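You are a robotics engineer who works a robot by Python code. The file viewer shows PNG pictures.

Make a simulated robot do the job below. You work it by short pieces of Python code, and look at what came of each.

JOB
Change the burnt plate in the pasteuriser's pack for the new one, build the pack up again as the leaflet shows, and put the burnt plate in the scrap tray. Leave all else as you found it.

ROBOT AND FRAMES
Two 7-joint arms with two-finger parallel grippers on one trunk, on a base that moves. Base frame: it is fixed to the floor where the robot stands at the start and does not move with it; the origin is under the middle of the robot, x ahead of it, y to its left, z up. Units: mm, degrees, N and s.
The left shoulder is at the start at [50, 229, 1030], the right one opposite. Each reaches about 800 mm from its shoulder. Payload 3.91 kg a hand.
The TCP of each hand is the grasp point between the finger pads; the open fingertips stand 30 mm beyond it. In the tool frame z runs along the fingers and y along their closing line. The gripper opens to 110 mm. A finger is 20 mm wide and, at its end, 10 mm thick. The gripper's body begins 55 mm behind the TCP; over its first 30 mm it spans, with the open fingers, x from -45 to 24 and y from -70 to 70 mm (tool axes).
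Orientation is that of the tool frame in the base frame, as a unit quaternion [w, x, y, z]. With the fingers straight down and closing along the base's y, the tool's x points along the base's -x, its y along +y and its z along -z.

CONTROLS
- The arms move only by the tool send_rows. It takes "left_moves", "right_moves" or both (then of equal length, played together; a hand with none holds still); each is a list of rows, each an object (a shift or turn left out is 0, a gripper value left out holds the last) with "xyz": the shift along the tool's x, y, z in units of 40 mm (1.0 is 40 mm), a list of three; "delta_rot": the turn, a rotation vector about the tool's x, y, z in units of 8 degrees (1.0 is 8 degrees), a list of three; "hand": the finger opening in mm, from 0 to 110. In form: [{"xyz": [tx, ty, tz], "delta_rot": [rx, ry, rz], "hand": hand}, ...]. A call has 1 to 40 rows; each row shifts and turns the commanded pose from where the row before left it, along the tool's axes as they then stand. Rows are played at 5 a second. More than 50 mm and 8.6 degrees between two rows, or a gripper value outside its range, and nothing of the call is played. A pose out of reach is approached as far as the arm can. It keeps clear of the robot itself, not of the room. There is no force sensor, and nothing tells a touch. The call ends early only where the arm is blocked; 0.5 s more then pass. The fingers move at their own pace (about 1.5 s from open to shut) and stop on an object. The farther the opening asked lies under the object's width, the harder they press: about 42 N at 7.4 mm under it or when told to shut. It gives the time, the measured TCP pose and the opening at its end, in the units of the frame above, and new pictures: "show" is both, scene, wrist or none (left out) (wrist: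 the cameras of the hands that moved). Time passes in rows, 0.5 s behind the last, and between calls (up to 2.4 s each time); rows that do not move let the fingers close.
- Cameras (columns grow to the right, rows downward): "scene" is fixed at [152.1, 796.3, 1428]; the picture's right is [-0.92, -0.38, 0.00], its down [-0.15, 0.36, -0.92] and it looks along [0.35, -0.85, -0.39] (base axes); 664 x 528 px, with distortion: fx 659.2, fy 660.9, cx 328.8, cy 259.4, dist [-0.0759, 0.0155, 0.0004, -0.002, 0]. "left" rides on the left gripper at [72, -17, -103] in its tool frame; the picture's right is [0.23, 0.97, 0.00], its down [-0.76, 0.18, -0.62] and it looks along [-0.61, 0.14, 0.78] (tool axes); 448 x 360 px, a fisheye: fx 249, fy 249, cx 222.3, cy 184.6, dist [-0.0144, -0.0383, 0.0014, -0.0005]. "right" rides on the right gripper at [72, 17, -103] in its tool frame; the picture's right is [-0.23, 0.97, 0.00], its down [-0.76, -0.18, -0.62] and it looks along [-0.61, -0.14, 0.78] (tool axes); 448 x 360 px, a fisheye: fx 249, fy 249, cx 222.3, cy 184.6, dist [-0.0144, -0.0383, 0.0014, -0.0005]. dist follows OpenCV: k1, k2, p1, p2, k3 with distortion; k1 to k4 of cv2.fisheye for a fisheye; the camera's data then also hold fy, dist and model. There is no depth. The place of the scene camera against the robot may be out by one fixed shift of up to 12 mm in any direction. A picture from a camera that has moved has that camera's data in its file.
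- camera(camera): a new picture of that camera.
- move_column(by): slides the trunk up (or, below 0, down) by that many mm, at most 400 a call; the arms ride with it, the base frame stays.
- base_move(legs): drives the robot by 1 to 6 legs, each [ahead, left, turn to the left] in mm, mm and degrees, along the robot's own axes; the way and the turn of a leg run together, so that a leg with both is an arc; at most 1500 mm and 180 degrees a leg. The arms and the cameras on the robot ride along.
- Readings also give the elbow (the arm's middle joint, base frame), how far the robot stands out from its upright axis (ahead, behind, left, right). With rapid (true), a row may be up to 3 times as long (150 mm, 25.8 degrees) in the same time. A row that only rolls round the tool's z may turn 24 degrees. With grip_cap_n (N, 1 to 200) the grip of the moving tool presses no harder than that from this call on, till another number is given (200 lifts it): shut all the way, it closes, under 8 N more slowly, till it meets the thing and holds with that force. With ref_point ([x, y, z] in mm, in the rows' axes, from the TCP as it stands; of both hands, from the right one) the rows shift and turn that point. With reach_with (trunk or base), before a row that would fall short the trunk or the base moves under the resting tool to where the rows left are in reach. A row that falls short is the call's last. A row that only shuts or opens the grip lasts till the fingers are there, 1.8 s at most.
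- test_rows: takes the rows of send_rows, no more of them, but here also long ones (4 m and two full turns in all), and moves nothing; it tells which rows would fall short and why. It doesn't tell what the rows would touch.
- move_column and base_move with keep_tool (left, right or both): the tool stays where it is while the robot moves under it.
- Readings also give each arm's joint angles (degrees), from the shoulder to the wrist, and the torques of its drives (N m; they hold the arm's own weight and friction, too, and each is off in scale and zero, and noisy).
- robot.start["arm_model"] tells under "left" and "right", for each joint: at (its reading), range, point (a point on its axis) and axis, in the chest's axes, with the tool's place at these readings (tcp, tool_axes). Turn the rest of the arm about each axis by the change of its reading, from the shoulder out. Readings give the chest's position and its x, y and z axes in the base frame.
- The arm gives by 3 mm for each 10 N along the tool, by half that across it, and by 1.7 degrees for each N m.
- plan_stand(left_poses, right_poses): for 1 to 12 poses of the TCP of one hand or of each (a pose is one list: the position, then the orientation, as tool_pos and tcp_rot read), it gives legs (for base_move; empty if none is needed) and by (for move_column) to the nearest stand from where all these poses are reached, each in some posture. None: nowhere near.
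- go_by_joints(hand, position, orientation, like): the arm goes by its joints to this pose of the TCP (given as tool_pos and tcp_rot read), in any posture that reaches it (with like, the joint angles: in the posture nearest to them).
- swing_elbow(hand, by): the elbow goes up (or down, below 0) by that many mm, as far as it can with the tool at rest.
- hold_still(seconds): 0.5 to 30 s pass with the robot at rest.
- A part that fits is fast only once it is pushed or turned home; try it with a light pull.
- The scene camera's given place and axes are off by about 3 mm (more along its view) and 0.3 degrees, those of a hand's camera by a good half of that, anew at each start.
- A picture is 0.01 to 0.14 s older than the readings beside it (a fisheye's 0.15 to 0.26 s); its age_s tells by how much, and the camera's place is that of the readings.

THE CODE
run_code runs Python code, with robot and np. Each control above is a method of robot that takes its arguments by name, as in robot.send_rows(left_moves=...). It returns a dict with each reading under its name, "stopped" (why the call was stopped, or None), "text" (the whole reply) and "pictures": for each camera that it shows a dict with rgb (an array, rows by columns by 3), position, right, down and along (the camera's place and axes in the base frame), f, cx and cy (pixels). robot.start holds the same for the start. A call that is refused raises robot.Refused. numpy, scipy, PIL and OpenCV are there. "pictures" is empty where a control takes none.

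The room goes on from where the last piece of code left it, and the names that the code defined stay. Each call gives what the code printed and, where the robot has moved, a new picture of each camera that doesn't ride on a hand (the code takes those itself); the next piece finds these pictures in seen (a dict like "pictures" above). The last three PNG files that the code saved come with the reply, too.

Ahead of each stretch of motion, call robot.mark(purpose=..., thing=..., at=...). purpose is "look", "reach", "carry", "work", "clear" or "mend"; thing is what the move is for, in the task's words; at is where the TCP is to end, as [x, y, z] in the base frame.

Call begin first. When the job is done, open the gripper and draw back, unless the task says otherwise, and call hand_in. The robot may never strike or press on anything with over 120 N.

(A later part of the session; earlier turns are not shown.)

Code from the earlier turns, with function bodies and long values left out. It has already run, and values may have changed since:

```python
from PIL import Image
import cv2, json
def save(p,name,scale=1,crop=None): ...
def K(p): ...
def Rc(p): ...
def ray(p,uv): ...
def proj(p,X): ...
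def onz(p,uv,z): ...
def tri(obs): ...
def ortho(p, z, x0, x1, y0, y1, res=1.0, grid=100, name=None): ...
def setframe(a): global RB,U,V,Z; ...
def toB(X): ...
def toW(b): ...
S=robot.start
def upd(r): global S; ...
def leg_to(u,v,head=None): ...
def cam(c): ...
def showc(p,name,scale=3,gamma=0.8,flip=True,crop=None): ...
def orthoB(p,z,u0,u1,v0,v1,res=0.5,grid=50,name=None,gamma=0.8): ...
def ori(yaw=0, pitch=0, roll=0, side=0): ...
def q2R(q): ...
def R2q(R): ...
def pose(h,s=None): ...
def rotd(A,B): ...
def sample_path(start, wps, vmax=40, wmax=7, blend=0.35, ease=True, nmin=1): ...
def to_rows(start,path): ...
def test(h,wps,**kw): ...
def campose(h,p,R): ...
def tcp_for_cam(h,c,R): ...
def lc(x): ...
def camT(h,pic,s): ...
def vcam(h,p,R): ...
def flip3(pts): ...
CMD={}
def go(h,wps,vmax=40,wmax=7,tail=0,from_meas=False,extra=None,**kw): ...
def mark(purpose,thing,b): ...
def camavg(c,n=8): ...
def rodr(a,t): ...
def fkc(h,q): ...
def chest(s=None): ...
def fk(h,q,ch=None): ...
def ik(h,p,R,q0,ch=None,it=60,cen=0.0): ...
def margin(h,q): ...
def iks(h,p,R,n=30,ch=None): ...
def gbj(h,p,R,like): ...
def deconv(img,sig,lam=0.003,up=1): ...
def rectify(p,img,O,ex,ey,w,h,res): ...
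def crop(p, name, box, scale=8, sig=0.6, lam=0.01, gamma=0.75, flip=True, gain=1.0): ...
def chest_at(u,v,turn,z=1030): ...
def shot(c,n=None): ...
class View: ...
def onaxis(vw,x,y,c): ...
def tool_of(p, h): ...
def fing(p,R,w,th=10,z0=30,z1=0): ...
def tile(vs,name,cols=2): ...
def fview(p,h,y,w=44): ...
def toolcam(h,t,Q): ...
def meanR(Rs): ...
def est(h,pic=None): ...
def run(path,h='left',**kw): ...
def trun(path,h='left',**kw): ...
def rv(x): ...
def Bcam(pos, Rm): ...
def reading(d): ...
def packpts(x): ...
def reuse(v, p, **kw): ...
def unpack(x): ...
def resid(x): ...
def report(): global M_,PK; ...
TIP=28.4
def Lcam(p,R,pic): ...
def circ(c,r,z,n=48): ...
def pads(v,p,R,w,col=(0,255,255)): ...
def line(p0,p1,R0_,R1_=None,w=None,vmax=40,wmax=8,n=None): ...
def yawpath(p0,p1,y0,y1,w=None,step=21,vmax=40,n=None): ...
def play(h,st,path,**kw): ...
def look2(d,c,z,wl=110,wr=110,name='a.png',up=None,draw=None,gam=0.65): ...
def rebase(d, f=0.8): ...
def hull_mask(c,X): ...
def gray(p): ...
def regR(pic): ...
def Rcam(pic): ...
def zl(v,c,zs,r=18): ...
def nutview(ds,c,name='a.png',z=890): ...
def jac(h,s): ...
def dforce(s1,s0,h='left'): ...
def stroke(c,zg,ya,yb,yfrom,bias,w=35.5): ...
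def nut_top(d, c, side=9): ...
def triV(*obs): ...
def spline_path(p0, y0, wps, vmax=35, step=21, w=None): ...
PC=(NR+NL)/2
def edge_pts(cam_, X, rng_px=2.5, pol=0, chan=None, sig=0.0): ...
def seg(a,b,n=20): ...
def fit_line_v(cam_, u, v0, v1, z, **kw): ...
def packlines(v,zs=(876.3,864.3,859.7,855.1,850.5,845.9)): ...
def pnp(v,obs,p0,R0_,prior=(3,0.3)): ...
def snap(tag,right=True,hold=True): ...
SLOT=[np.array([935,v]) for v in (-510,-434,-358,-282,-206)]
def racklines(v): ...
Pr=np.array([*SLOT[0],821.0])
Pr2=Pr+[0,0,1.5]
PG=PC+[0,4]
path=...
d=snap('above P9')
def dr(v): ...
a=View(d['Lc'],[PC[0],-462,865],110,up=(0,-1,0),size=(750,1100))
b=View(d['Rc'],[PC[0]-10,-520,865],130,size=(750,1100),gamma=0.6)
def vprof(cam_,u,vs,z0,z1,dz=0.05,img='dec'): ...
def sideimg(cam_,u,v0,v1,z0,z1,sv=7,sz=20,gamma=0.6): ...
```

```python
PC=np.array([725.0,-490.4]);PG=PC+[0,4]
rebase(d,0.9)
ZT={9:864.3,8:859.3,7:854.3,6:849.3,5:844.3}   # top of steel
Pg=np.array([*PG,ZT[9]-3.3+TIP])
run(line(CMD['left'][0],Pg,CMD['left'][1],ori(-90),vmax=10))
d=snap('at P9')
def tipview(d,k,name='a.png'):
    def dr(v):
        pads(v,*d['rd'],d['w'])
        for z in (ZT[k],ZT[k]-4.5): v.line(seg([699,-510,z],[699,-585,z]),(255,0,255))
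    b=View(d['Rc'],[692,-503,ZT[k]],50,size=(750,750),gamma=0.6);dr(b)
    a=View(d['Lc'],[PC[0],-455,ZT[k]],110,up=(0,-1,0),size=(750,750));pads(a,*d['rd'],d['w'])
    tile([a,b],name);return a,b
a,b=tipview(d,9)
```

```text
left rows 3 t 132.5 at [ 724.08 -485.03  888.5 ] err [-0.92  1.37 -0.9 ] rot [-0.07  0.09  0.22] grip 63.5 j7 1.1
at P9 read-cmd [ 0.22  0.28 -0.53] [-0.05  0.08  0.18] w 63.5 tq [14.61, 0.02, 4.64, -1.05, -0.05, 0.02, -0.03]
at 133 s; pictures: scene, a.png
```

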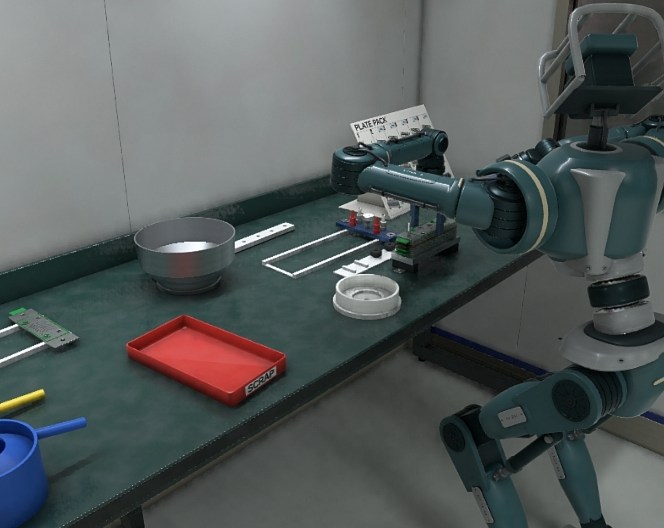

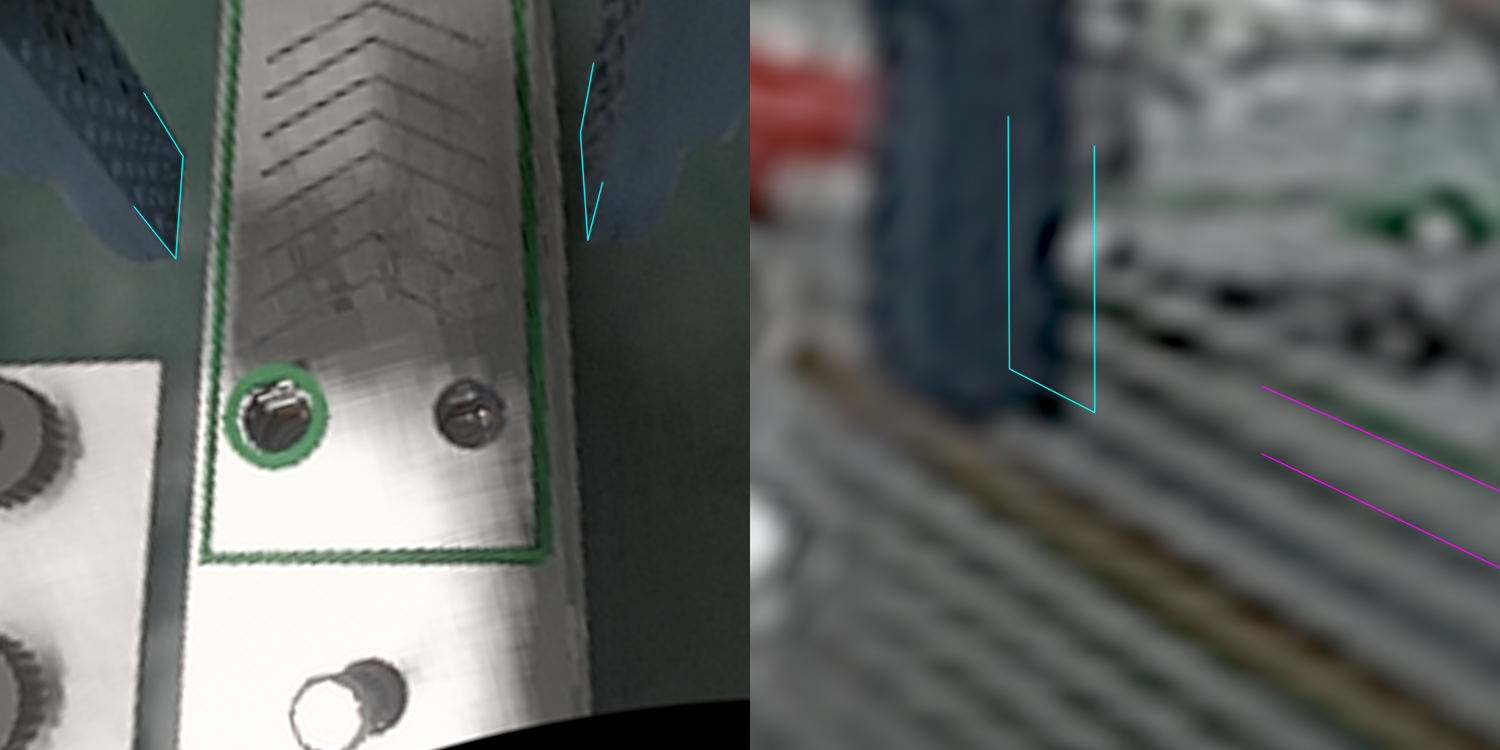

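```python
Pg=Pg+[0,0,0.8]
run([(Pg,ori(-90),None),(Pg,ori(-90),0)])
s0=S;dg=snap('grip P9',hold=False)
mark('carry','first good plate',[*SLOT[1],820])
run(line(Pg,Pg+[0,0,8],ori(-90),n=3));print('force',dforce(S,s0))
d=snap('P9 +8');d_P9up=d
def dr(v): pads(v,*d['rd'],d['w'])
a=View(d['Lc'],[PC[0],-455,872],110,up=(0,-1,0),size=(750,900));dr(a)
b=View(d['Rc'],[PC[0]-10,-520,865],130,size=(750,900),gamma=0.6);dr(b)
tile([a,b],'a.png')
```

```text
left rows 2 t 134.2 at [ 725.42 -486.34  889.2 ] err [ 0.42  0.06 -1.  ] rot [-0.07  0.09  0.22] grip 51.3 j7 1.1
grip P9 read-cmd [ 1.29 -0.57 -0.59] [0.02 0.07 0.19] w 51.3 tq [14.77, -0.46, 5.13, -1.04, -0.01, 0.07, -0.03]
left rows 3 t 135.3 at [ 725.71 -485.38  896.1 ] err [ 0.71  1.02 -2.1 ] rot [0.03 0.16 0.22] grip 51.3 j7 1.0
force [-0.34  1.64  3.14]
P9 +8 read-cmd [ 1.67  0.45 -1.1 ] [-0.06  0.05  0.16] w 51.3 tq [14.95, -0.27, 5.67, -1.1, -0.09, 0.0, -0.04]
at 136 s; pictures: scene, a.png
```

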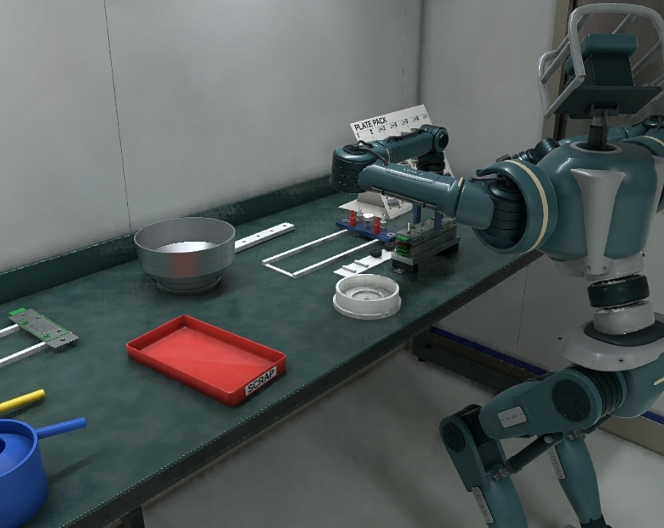

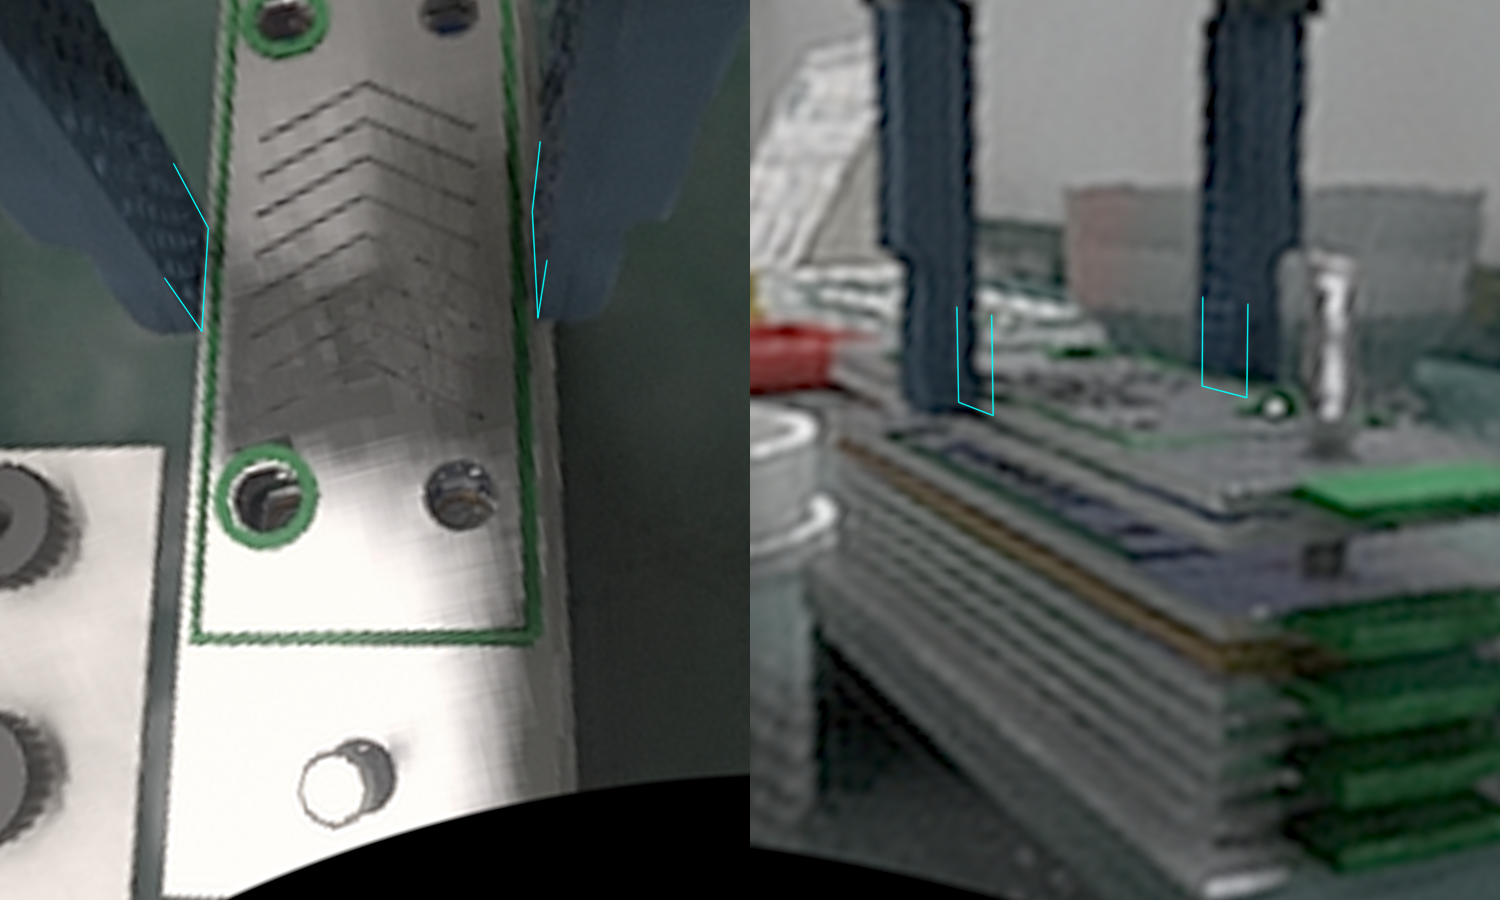

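```python
b1=View(dg['Rc'],[697,-500,860],50,size=(750,650),gamma=0.6)
b2=View(d['Rc'],[697,-500,867],50,size=(750,650),gamma=0.6)
tile([b1,b2],'a.png')
Image.fromarray(np.vstack([sideimg(x['Rc'],699,-390,-600,842,878,sz=16) for x in (dg,d)])).save('b.png')
```

```text
at 136 s; pictures: a.png, b.png
```

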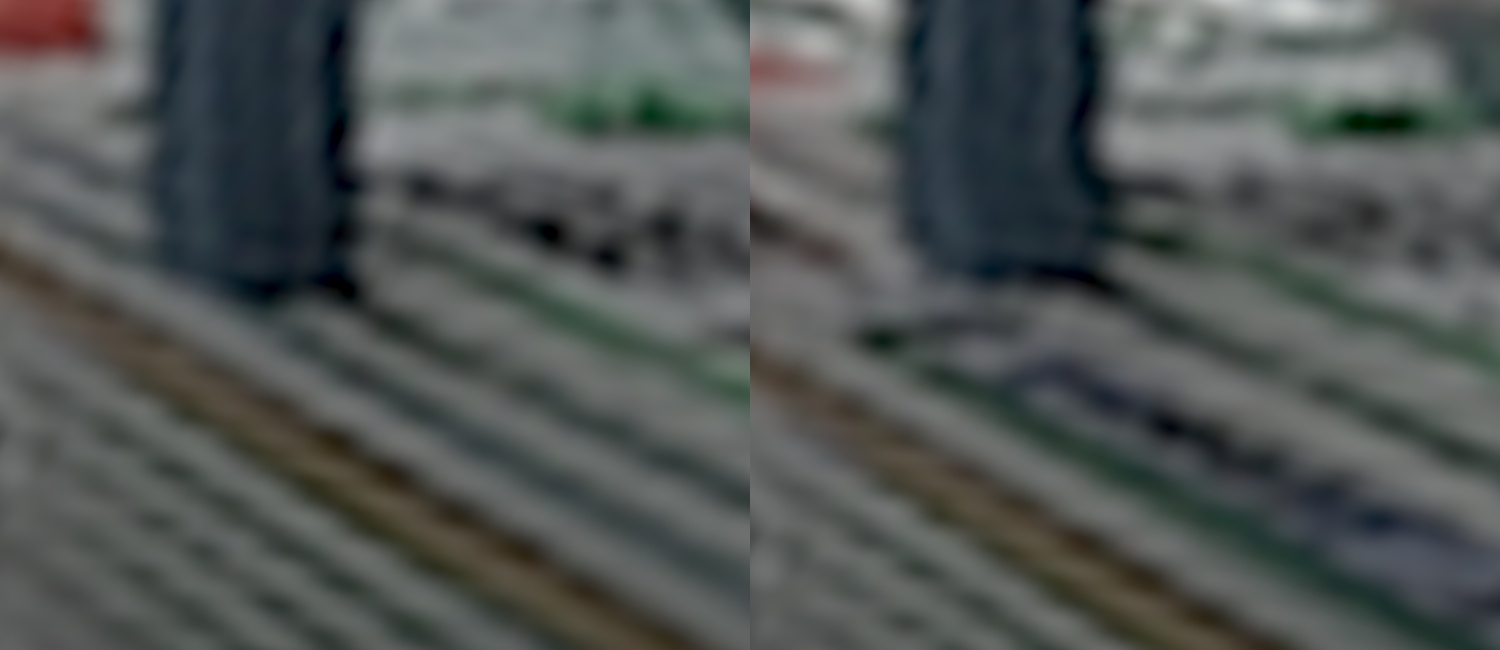

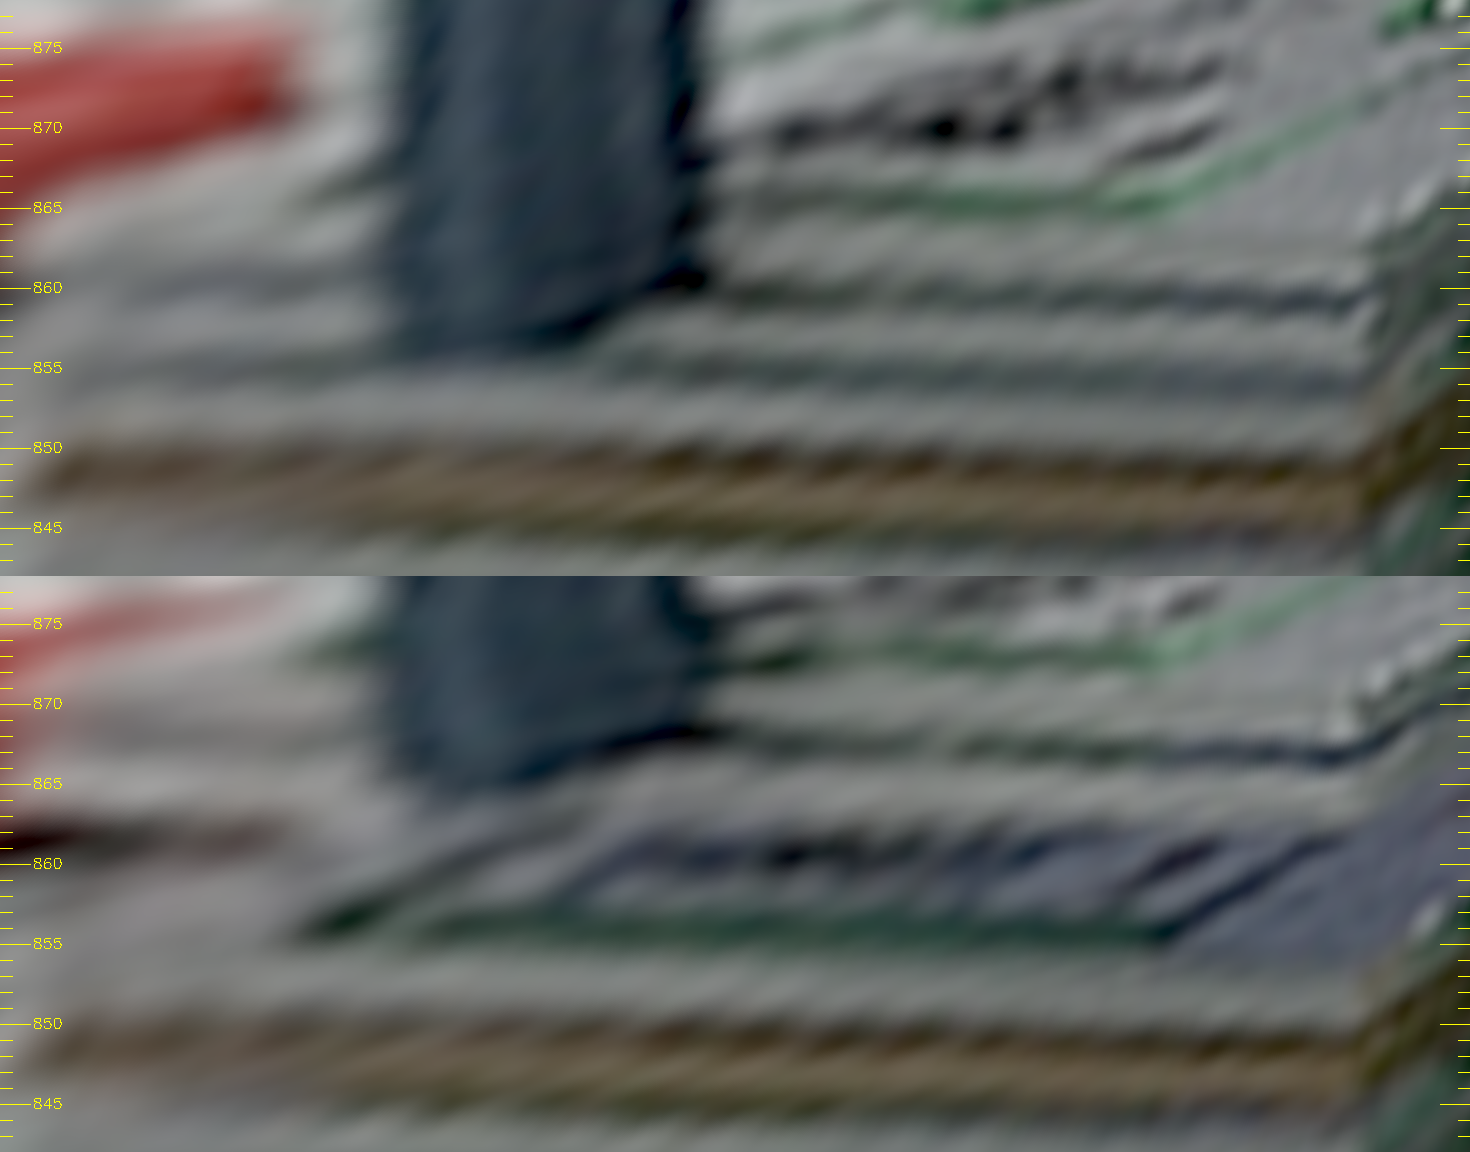

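```python
mark('mend','good plates, regrip deeper',[*PG,882.6])
Pg3=np.array([PG[0]+0.3,PG[1],882.6])
run(line(CMD['left'][0],Pg-[0,0,0.3],ori(-90),n=3)+[(Pg-[0,0,0.3],ori(-90),None),(Pg-[0,0,0.3],ori(-90),60)]+line(Pg,Pg3,ori(-90),n=3))
d=snap('at P7')
a,b=tipview(d,7)
Image.fromarray(np.vstack([sideimg(x['Rc'],695,-390,-600,838,872,sz=16) for x in (d,)])).save('b.png')
```

```text
left rows 8 t 137.8 at [ 725.53 -485.77  882.3 ] err [ 0.23  0.63 -0.3 ] rot [-0.04  0.25  0.22] grip 60.4 j7 1.3
at P7 read-cmd [-0.1  -0.1  -0.95] [0.03 0.12 0.19] w 60.4 tq [14.59, 0.1, 4.79, -0.8, -0.07, 0.09, -0.01]
at 138 s; pictures: scene, a.png, b.png
```

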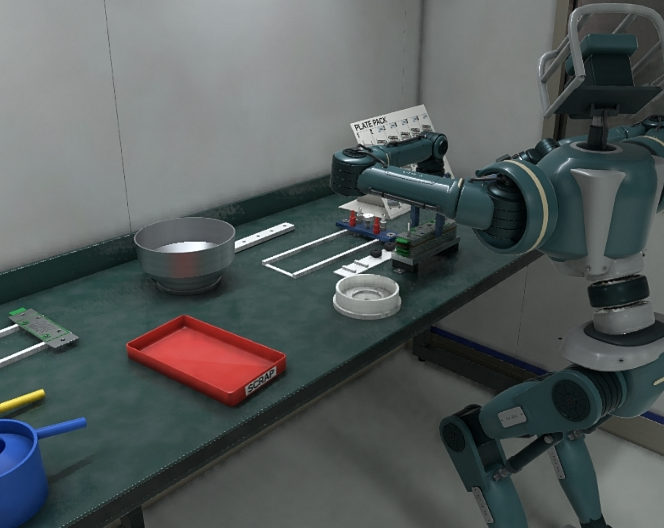

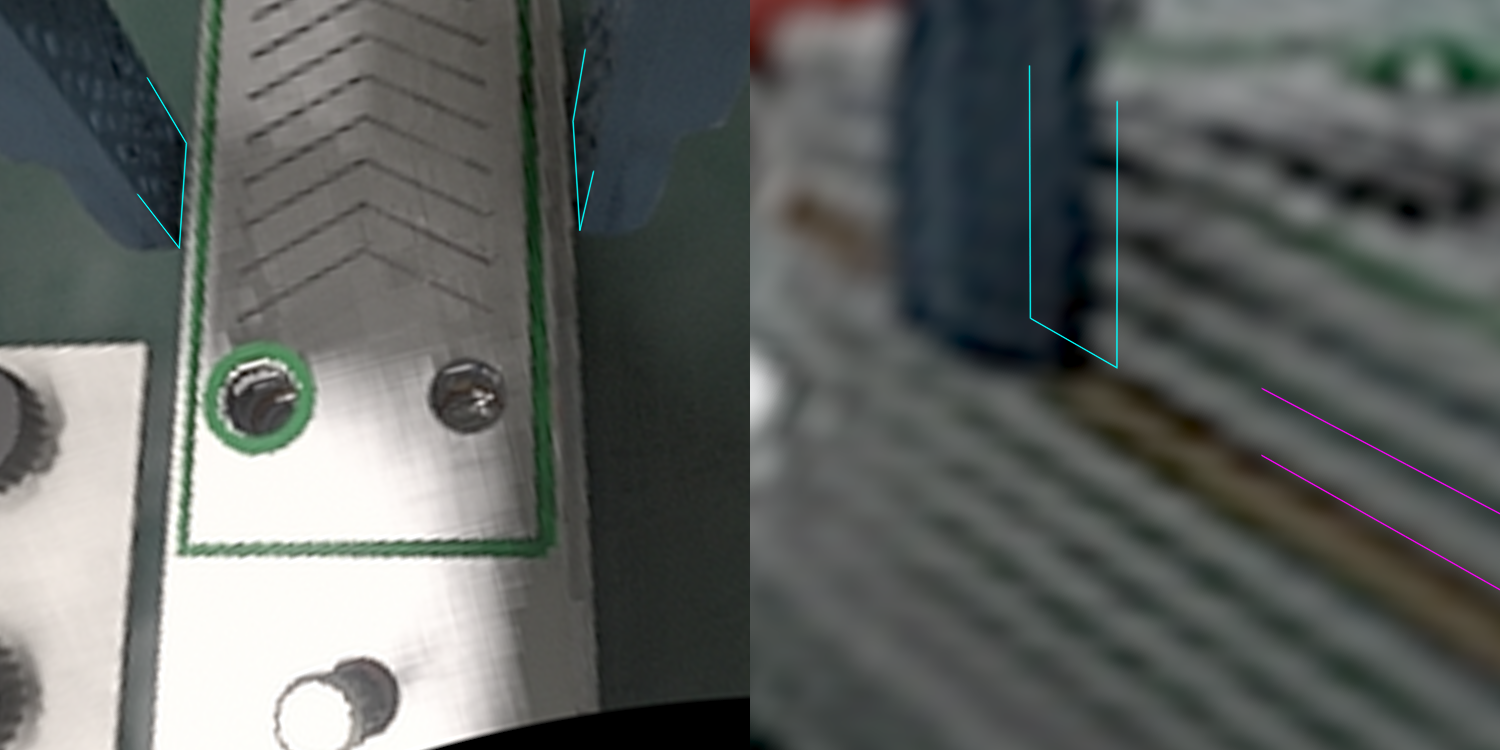

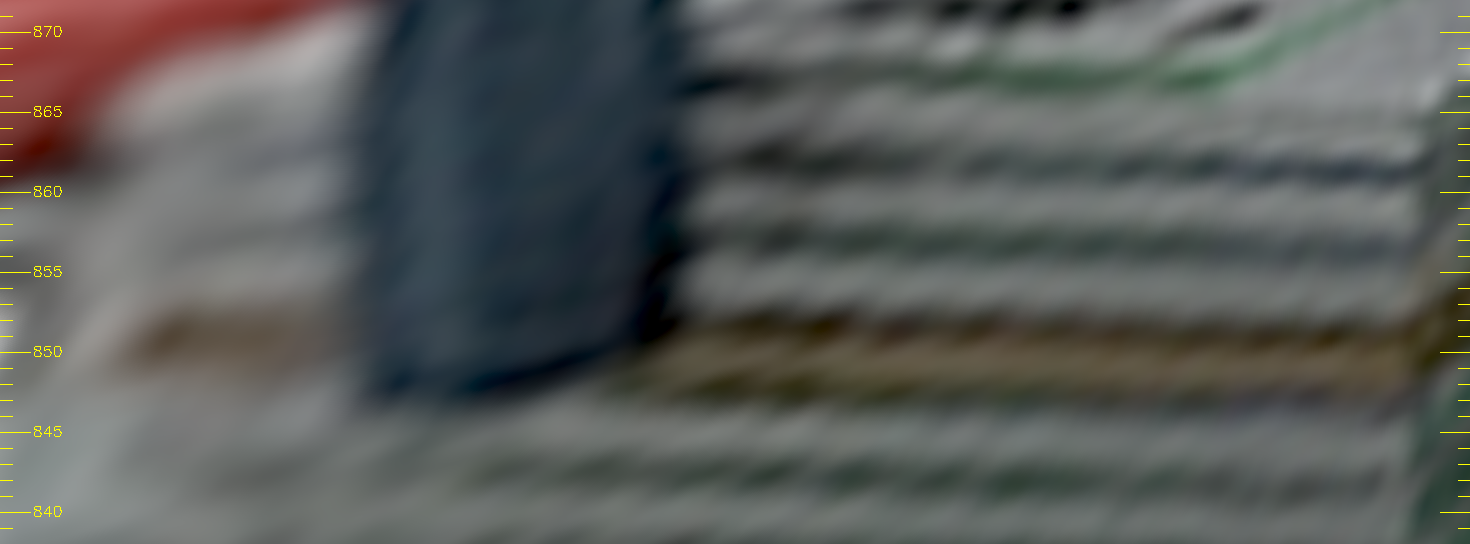

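```python
run([(Pg3,ori(-90),0)])
s0=S;dg3=snap('grip P7',hold=False)
mark('carry','three good plates',[*SLOT[1],822])
run(line(Pg3,Pg3+[0,0,8],ori(-90),n=3));print('force',dforce(S,s0))
d=snap('P7 +8');d_blk=d
def dr(v): pads(v,*d['rd'],d['w'])
a=View(d['Lc'],[PC[0],-455,872],110,up=(0,-1,0),size=(750,900));dr(a)
b=View(d['Rc'],[PC[0]-10,-520,865],130,size=(750,900),gamma=0.6);dr(b)
tile([a,b],'a.png')
Image.fromarray(np.vstack([sideimg(x['Rc'],699,-390,-600,840,876,sz=16) for x in (d,)])).save('b.png')
```

```text
left rows 1 t 139.3 at [ 725.49 -485.67  882.3 ] err [ 0.19  0.73 -0.3 ] rot [0.12 0.22 0.22] grip 51.4 j7 1.3
grip P7 read-cmd [-0.11 -0.11 -0.85] [0.03 0.12 0.19] w 51.4 tq [14.77, -0.42, 4.96, -0.71, -0.08, 0.07, -0.03]
left rows 3 t 140.4 at [ 725.84 -485.76  887.7 ] err [ 0.54  0.64 -2.9 ] rot [0.12 0.22 0.12] grip 51.4 j7 1.1
force [ 1.44 -0.72  2.56]
P7 +8 read-cmd [ 0.91  0.51 -2.25] [0.09 0.11 0.13] w 51.4 tq [15.59, 0.43, 5.89, -1.19, -0.18, 0.02, -0.08]
at 141 s; pictures: scene, a.png, b.png
```

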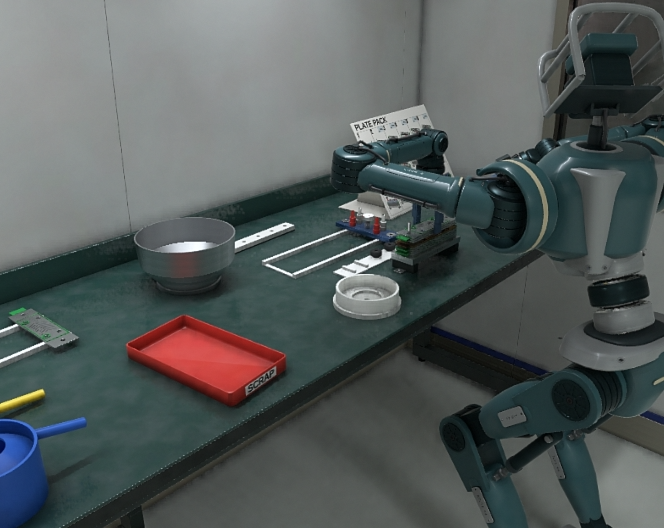

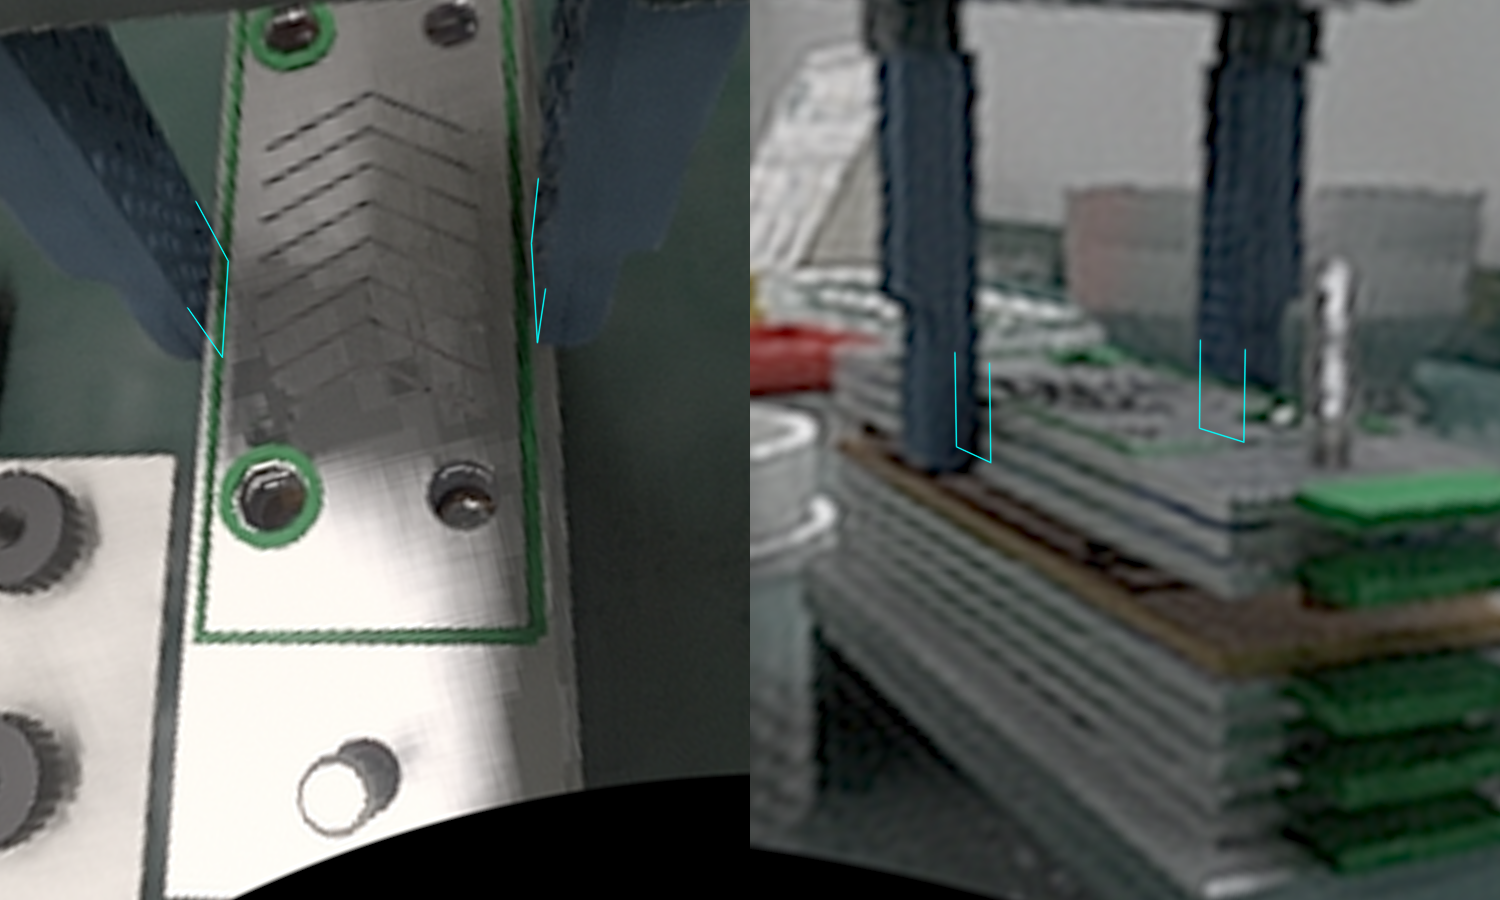

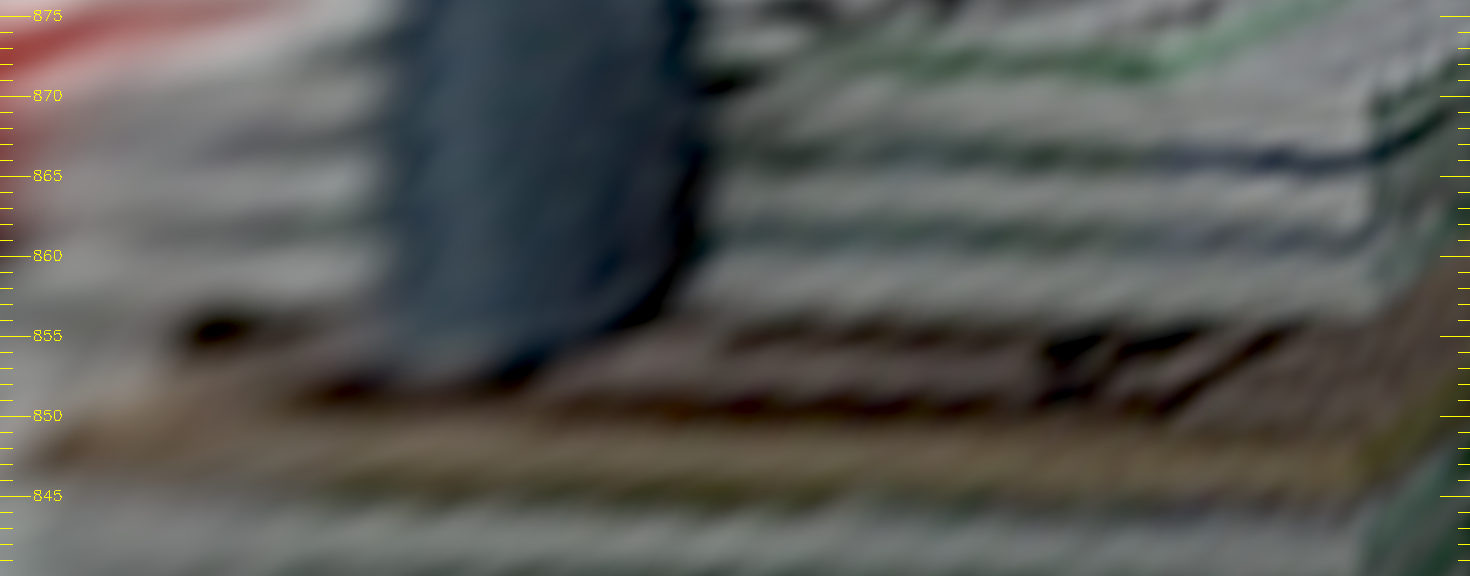

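```python
SB=np.array([933,-350.]);SX=np.array([933,-262.])
mark('carry','three good plates',[*SB,823])
p0=CMD['left'][0];c=p0[:2]
path=spline_path(p0,-90,[([*c,938],-90,14),([*c,950],-90,20),([760,-465,955],-78,32),([*SB,915],-8,35),([*SB,875],0,30),([*SB,834],0,22)],step=8)
print(len(path),trun(path))
run(path);s0=S
Pr=np.array([*SB,823.0])
run(line(CMD['left'][0],Pr,ori(0),n=3));print('force',dforce(S,s0))
d=snap('block on rack');d_blkset=d
a=View(d['Lc'],[900,SB[1],800],200,up=(1,0,0),size=(750,750));racklines(a)
b=View(d['Rc'],[935,-400,820],300,size=(750,750));racklines(b)
tile([a,b],'a.png')
```

```text
19 every row is in reach
left rows 19 t 145.0 at [ 934.47 -349.6   833.5 ] err [ 1.47  0.4  -0.5 ] rot [-0.09  0.13  0.47] grip 51.4 j7 43.1
left rows 3 t 145.8 at [ 932.81 -351.17  824.1 ] err [-0.19 -1.17  1.1 ] rot [0.02 0.11 0.47] grip 51.4 j7 43.1
force [-1.53 -0.49 -4.73]
block on rack read-cmd [ 0.31 -0.53  0.66] [0.01 0.09 0.44] w 51.4 tq [16.13, -0.86, 4.08, -0.67, 0.2, -0.09, -0.05]
at 146 s; pictures: scene, a.png
```

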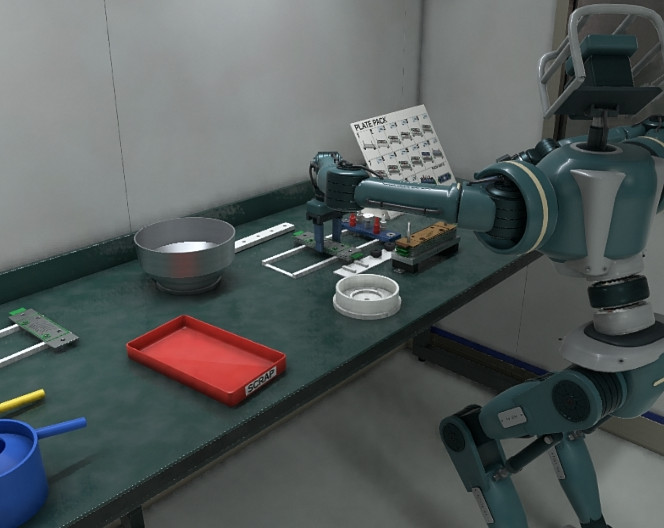

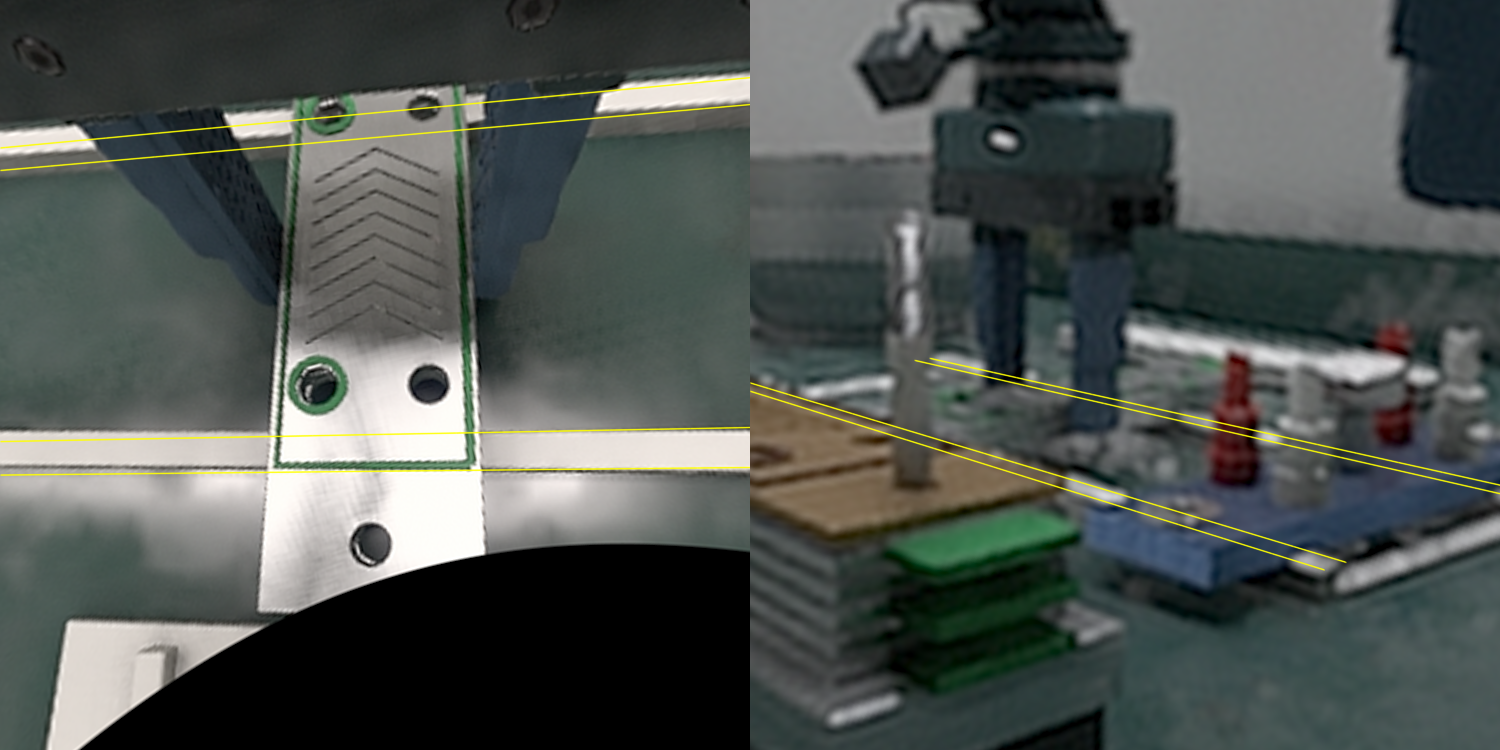

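```python
mark('clear','three good plates',[*SB,880])
run([(Pr,ori(0),62)])
d_blkrel=snap('block released',right=False,hold=False)
Pg6=np.array([PG[0]+0.3,PG[1],878.6])
mark('reach','burnt plate',Pg6)
path=spline_path(Pr,0,[([*SB,845],0,20),([*SB,875],0),([880,-385,935],-20),([*Pg6[:2],942],-88),([*Pg6[:2],895],-90,25),(Pg6,-90,10)],step=8.2,vmax=40)
print(len(path),trun(path))
run(path)
d=snap('at P6')
a,b=tipview(d,6)
Image.fromarray(np.vstack([sideimg(x['Rc'],695,-390,-600,833,867,sz=16) for x in (d,)])).save('b.png')
```

```text
left rows 1 t 146.9 at [ 933.88 -350.88  821.  ] err [ 0.88 -0.88 -2.  ] rot [0.02 0.11 0.47] grip 62.2 j7 43.1
block released read-cmd [ 0.77 -0.36 -1.5 ] [0.03 0.09 0.42] w 62.2 tq [18.11, -0.55, 5.07, -0.36, -0.07, 0.08, 0.06]
18 every row is in reach
left rows 18 t 151.0 at [ 725.14 -485.59  876.3 ] err [-0.16  0.81 -2.3 ] rot [0.28 0.2  0.38] grip 62.2 j7 0.9
at P6 read-cmd [-0.14  0.35 -1.79] [0.23 0.19 0.39] w 62.2 tq [14.65, -0.95, 5.25, -0.86, -0.04, 0.06, -0.02]
at 151 s; pictures: scene, a.png, b.png
```

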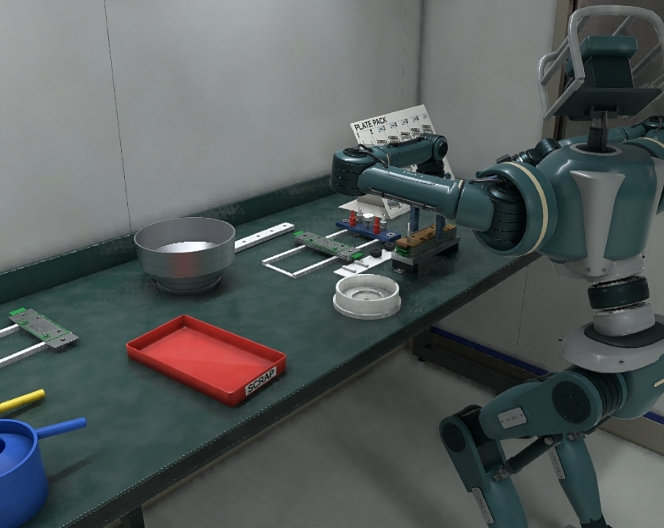

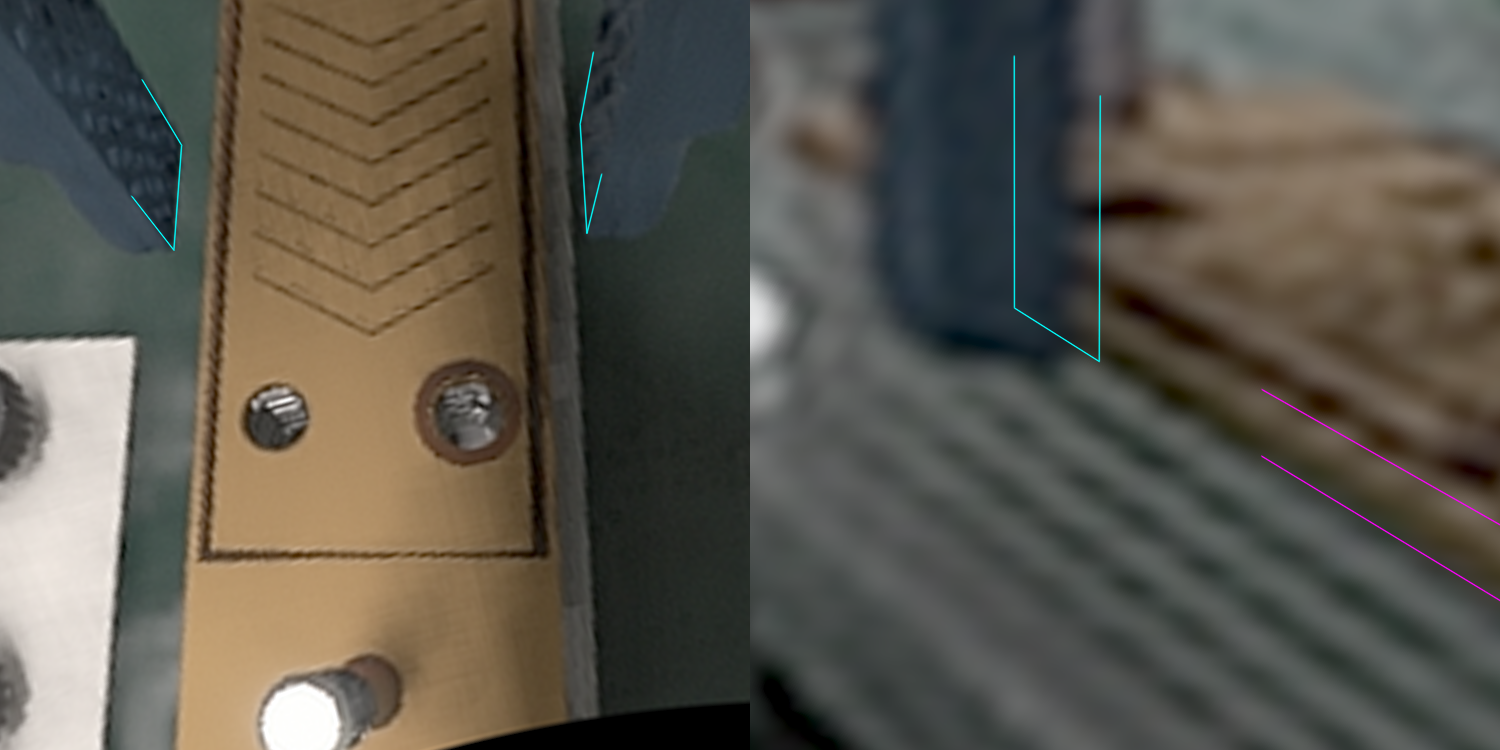

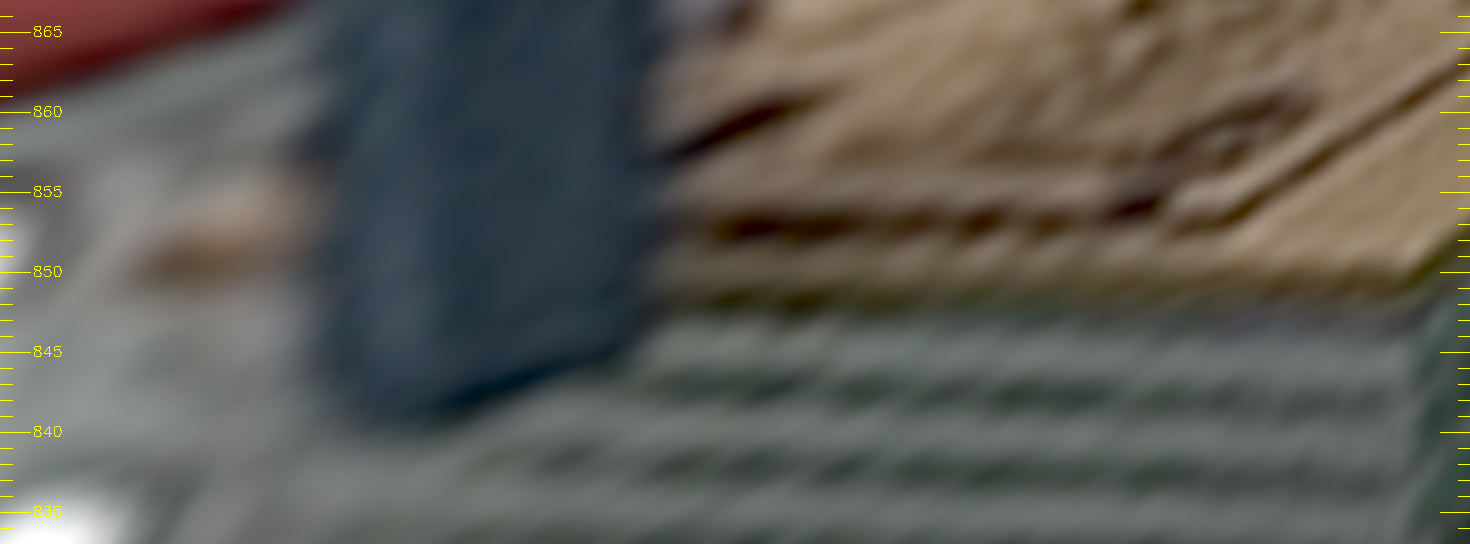

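```python
CMD['left']=(CMD['left'][0],CMD['left'][1]@rv(0.7*rotd(CMD['left'][1],d['rd'][1])))
d_P6=d
Pg6=Pg6+[0,0,1.0]
run([(Pg6,ori(-90),None),(Pg6,ori(-90),0)])
s0=S;dg6=snap('grip P6',hold=False)
mark('carry','burnt plate',[*SX,823])
run(line(Pg6,Pg6+[0,0,8],ori(-90),n=3));print('force',dforce(S,s0))
d=snap('P6 +8');d_P6up=d
def dr(v): pads(v,*d['rd'],d['w'])
a=View(d['Lc'],[PC[0],-455,857],110,up=(0,-1,0),size=(750,900));dr(a)
b=View(d['Rc'],[PC[0]-10,-520,855],130,size=(750,900),gamma=0.6);dr(b)
tile([a,b],'a.png')
Image.fromarray(np.vstack([sideimg(x['Rc'],699,-390,-600,835,871,sz=16) for x in (d,)])).save('b.png')
```

```text
left rows 2 t 152.6 at [ 723.71 -486.34  878.8 ] err [-1.59  0.06 -0.8 ] rot [-0.09 -0.07 -0.04] grip 51.0 j7 1.5
grip P6 read-cmd [-0.82  0.33 -0.97] [-0.13 -0.08 -0.11] w 51.0 tq [14.2, -0.45, 5.13, -0.93, -0.07, 0.05, -0.04]
left rows 3 t 153.6 at [ 726.27 -484.32  886.6 ] err [ 0.97  2.08 -1.  ] rot [-0.09 -0.07 -0.04] grip 51.0 j7 1.3
force [0.68 0.91 1.39]
P6 +8 read-cmd [ 1.29  1.13 -1.16] [-0.08 -0.06 -0.13] w 51.0 tq [14.51, -0.99, 5.5, -0.85, -0.1, 0.05, -0.03]
at 154 s; pictures: scene, a.png, b.png
```

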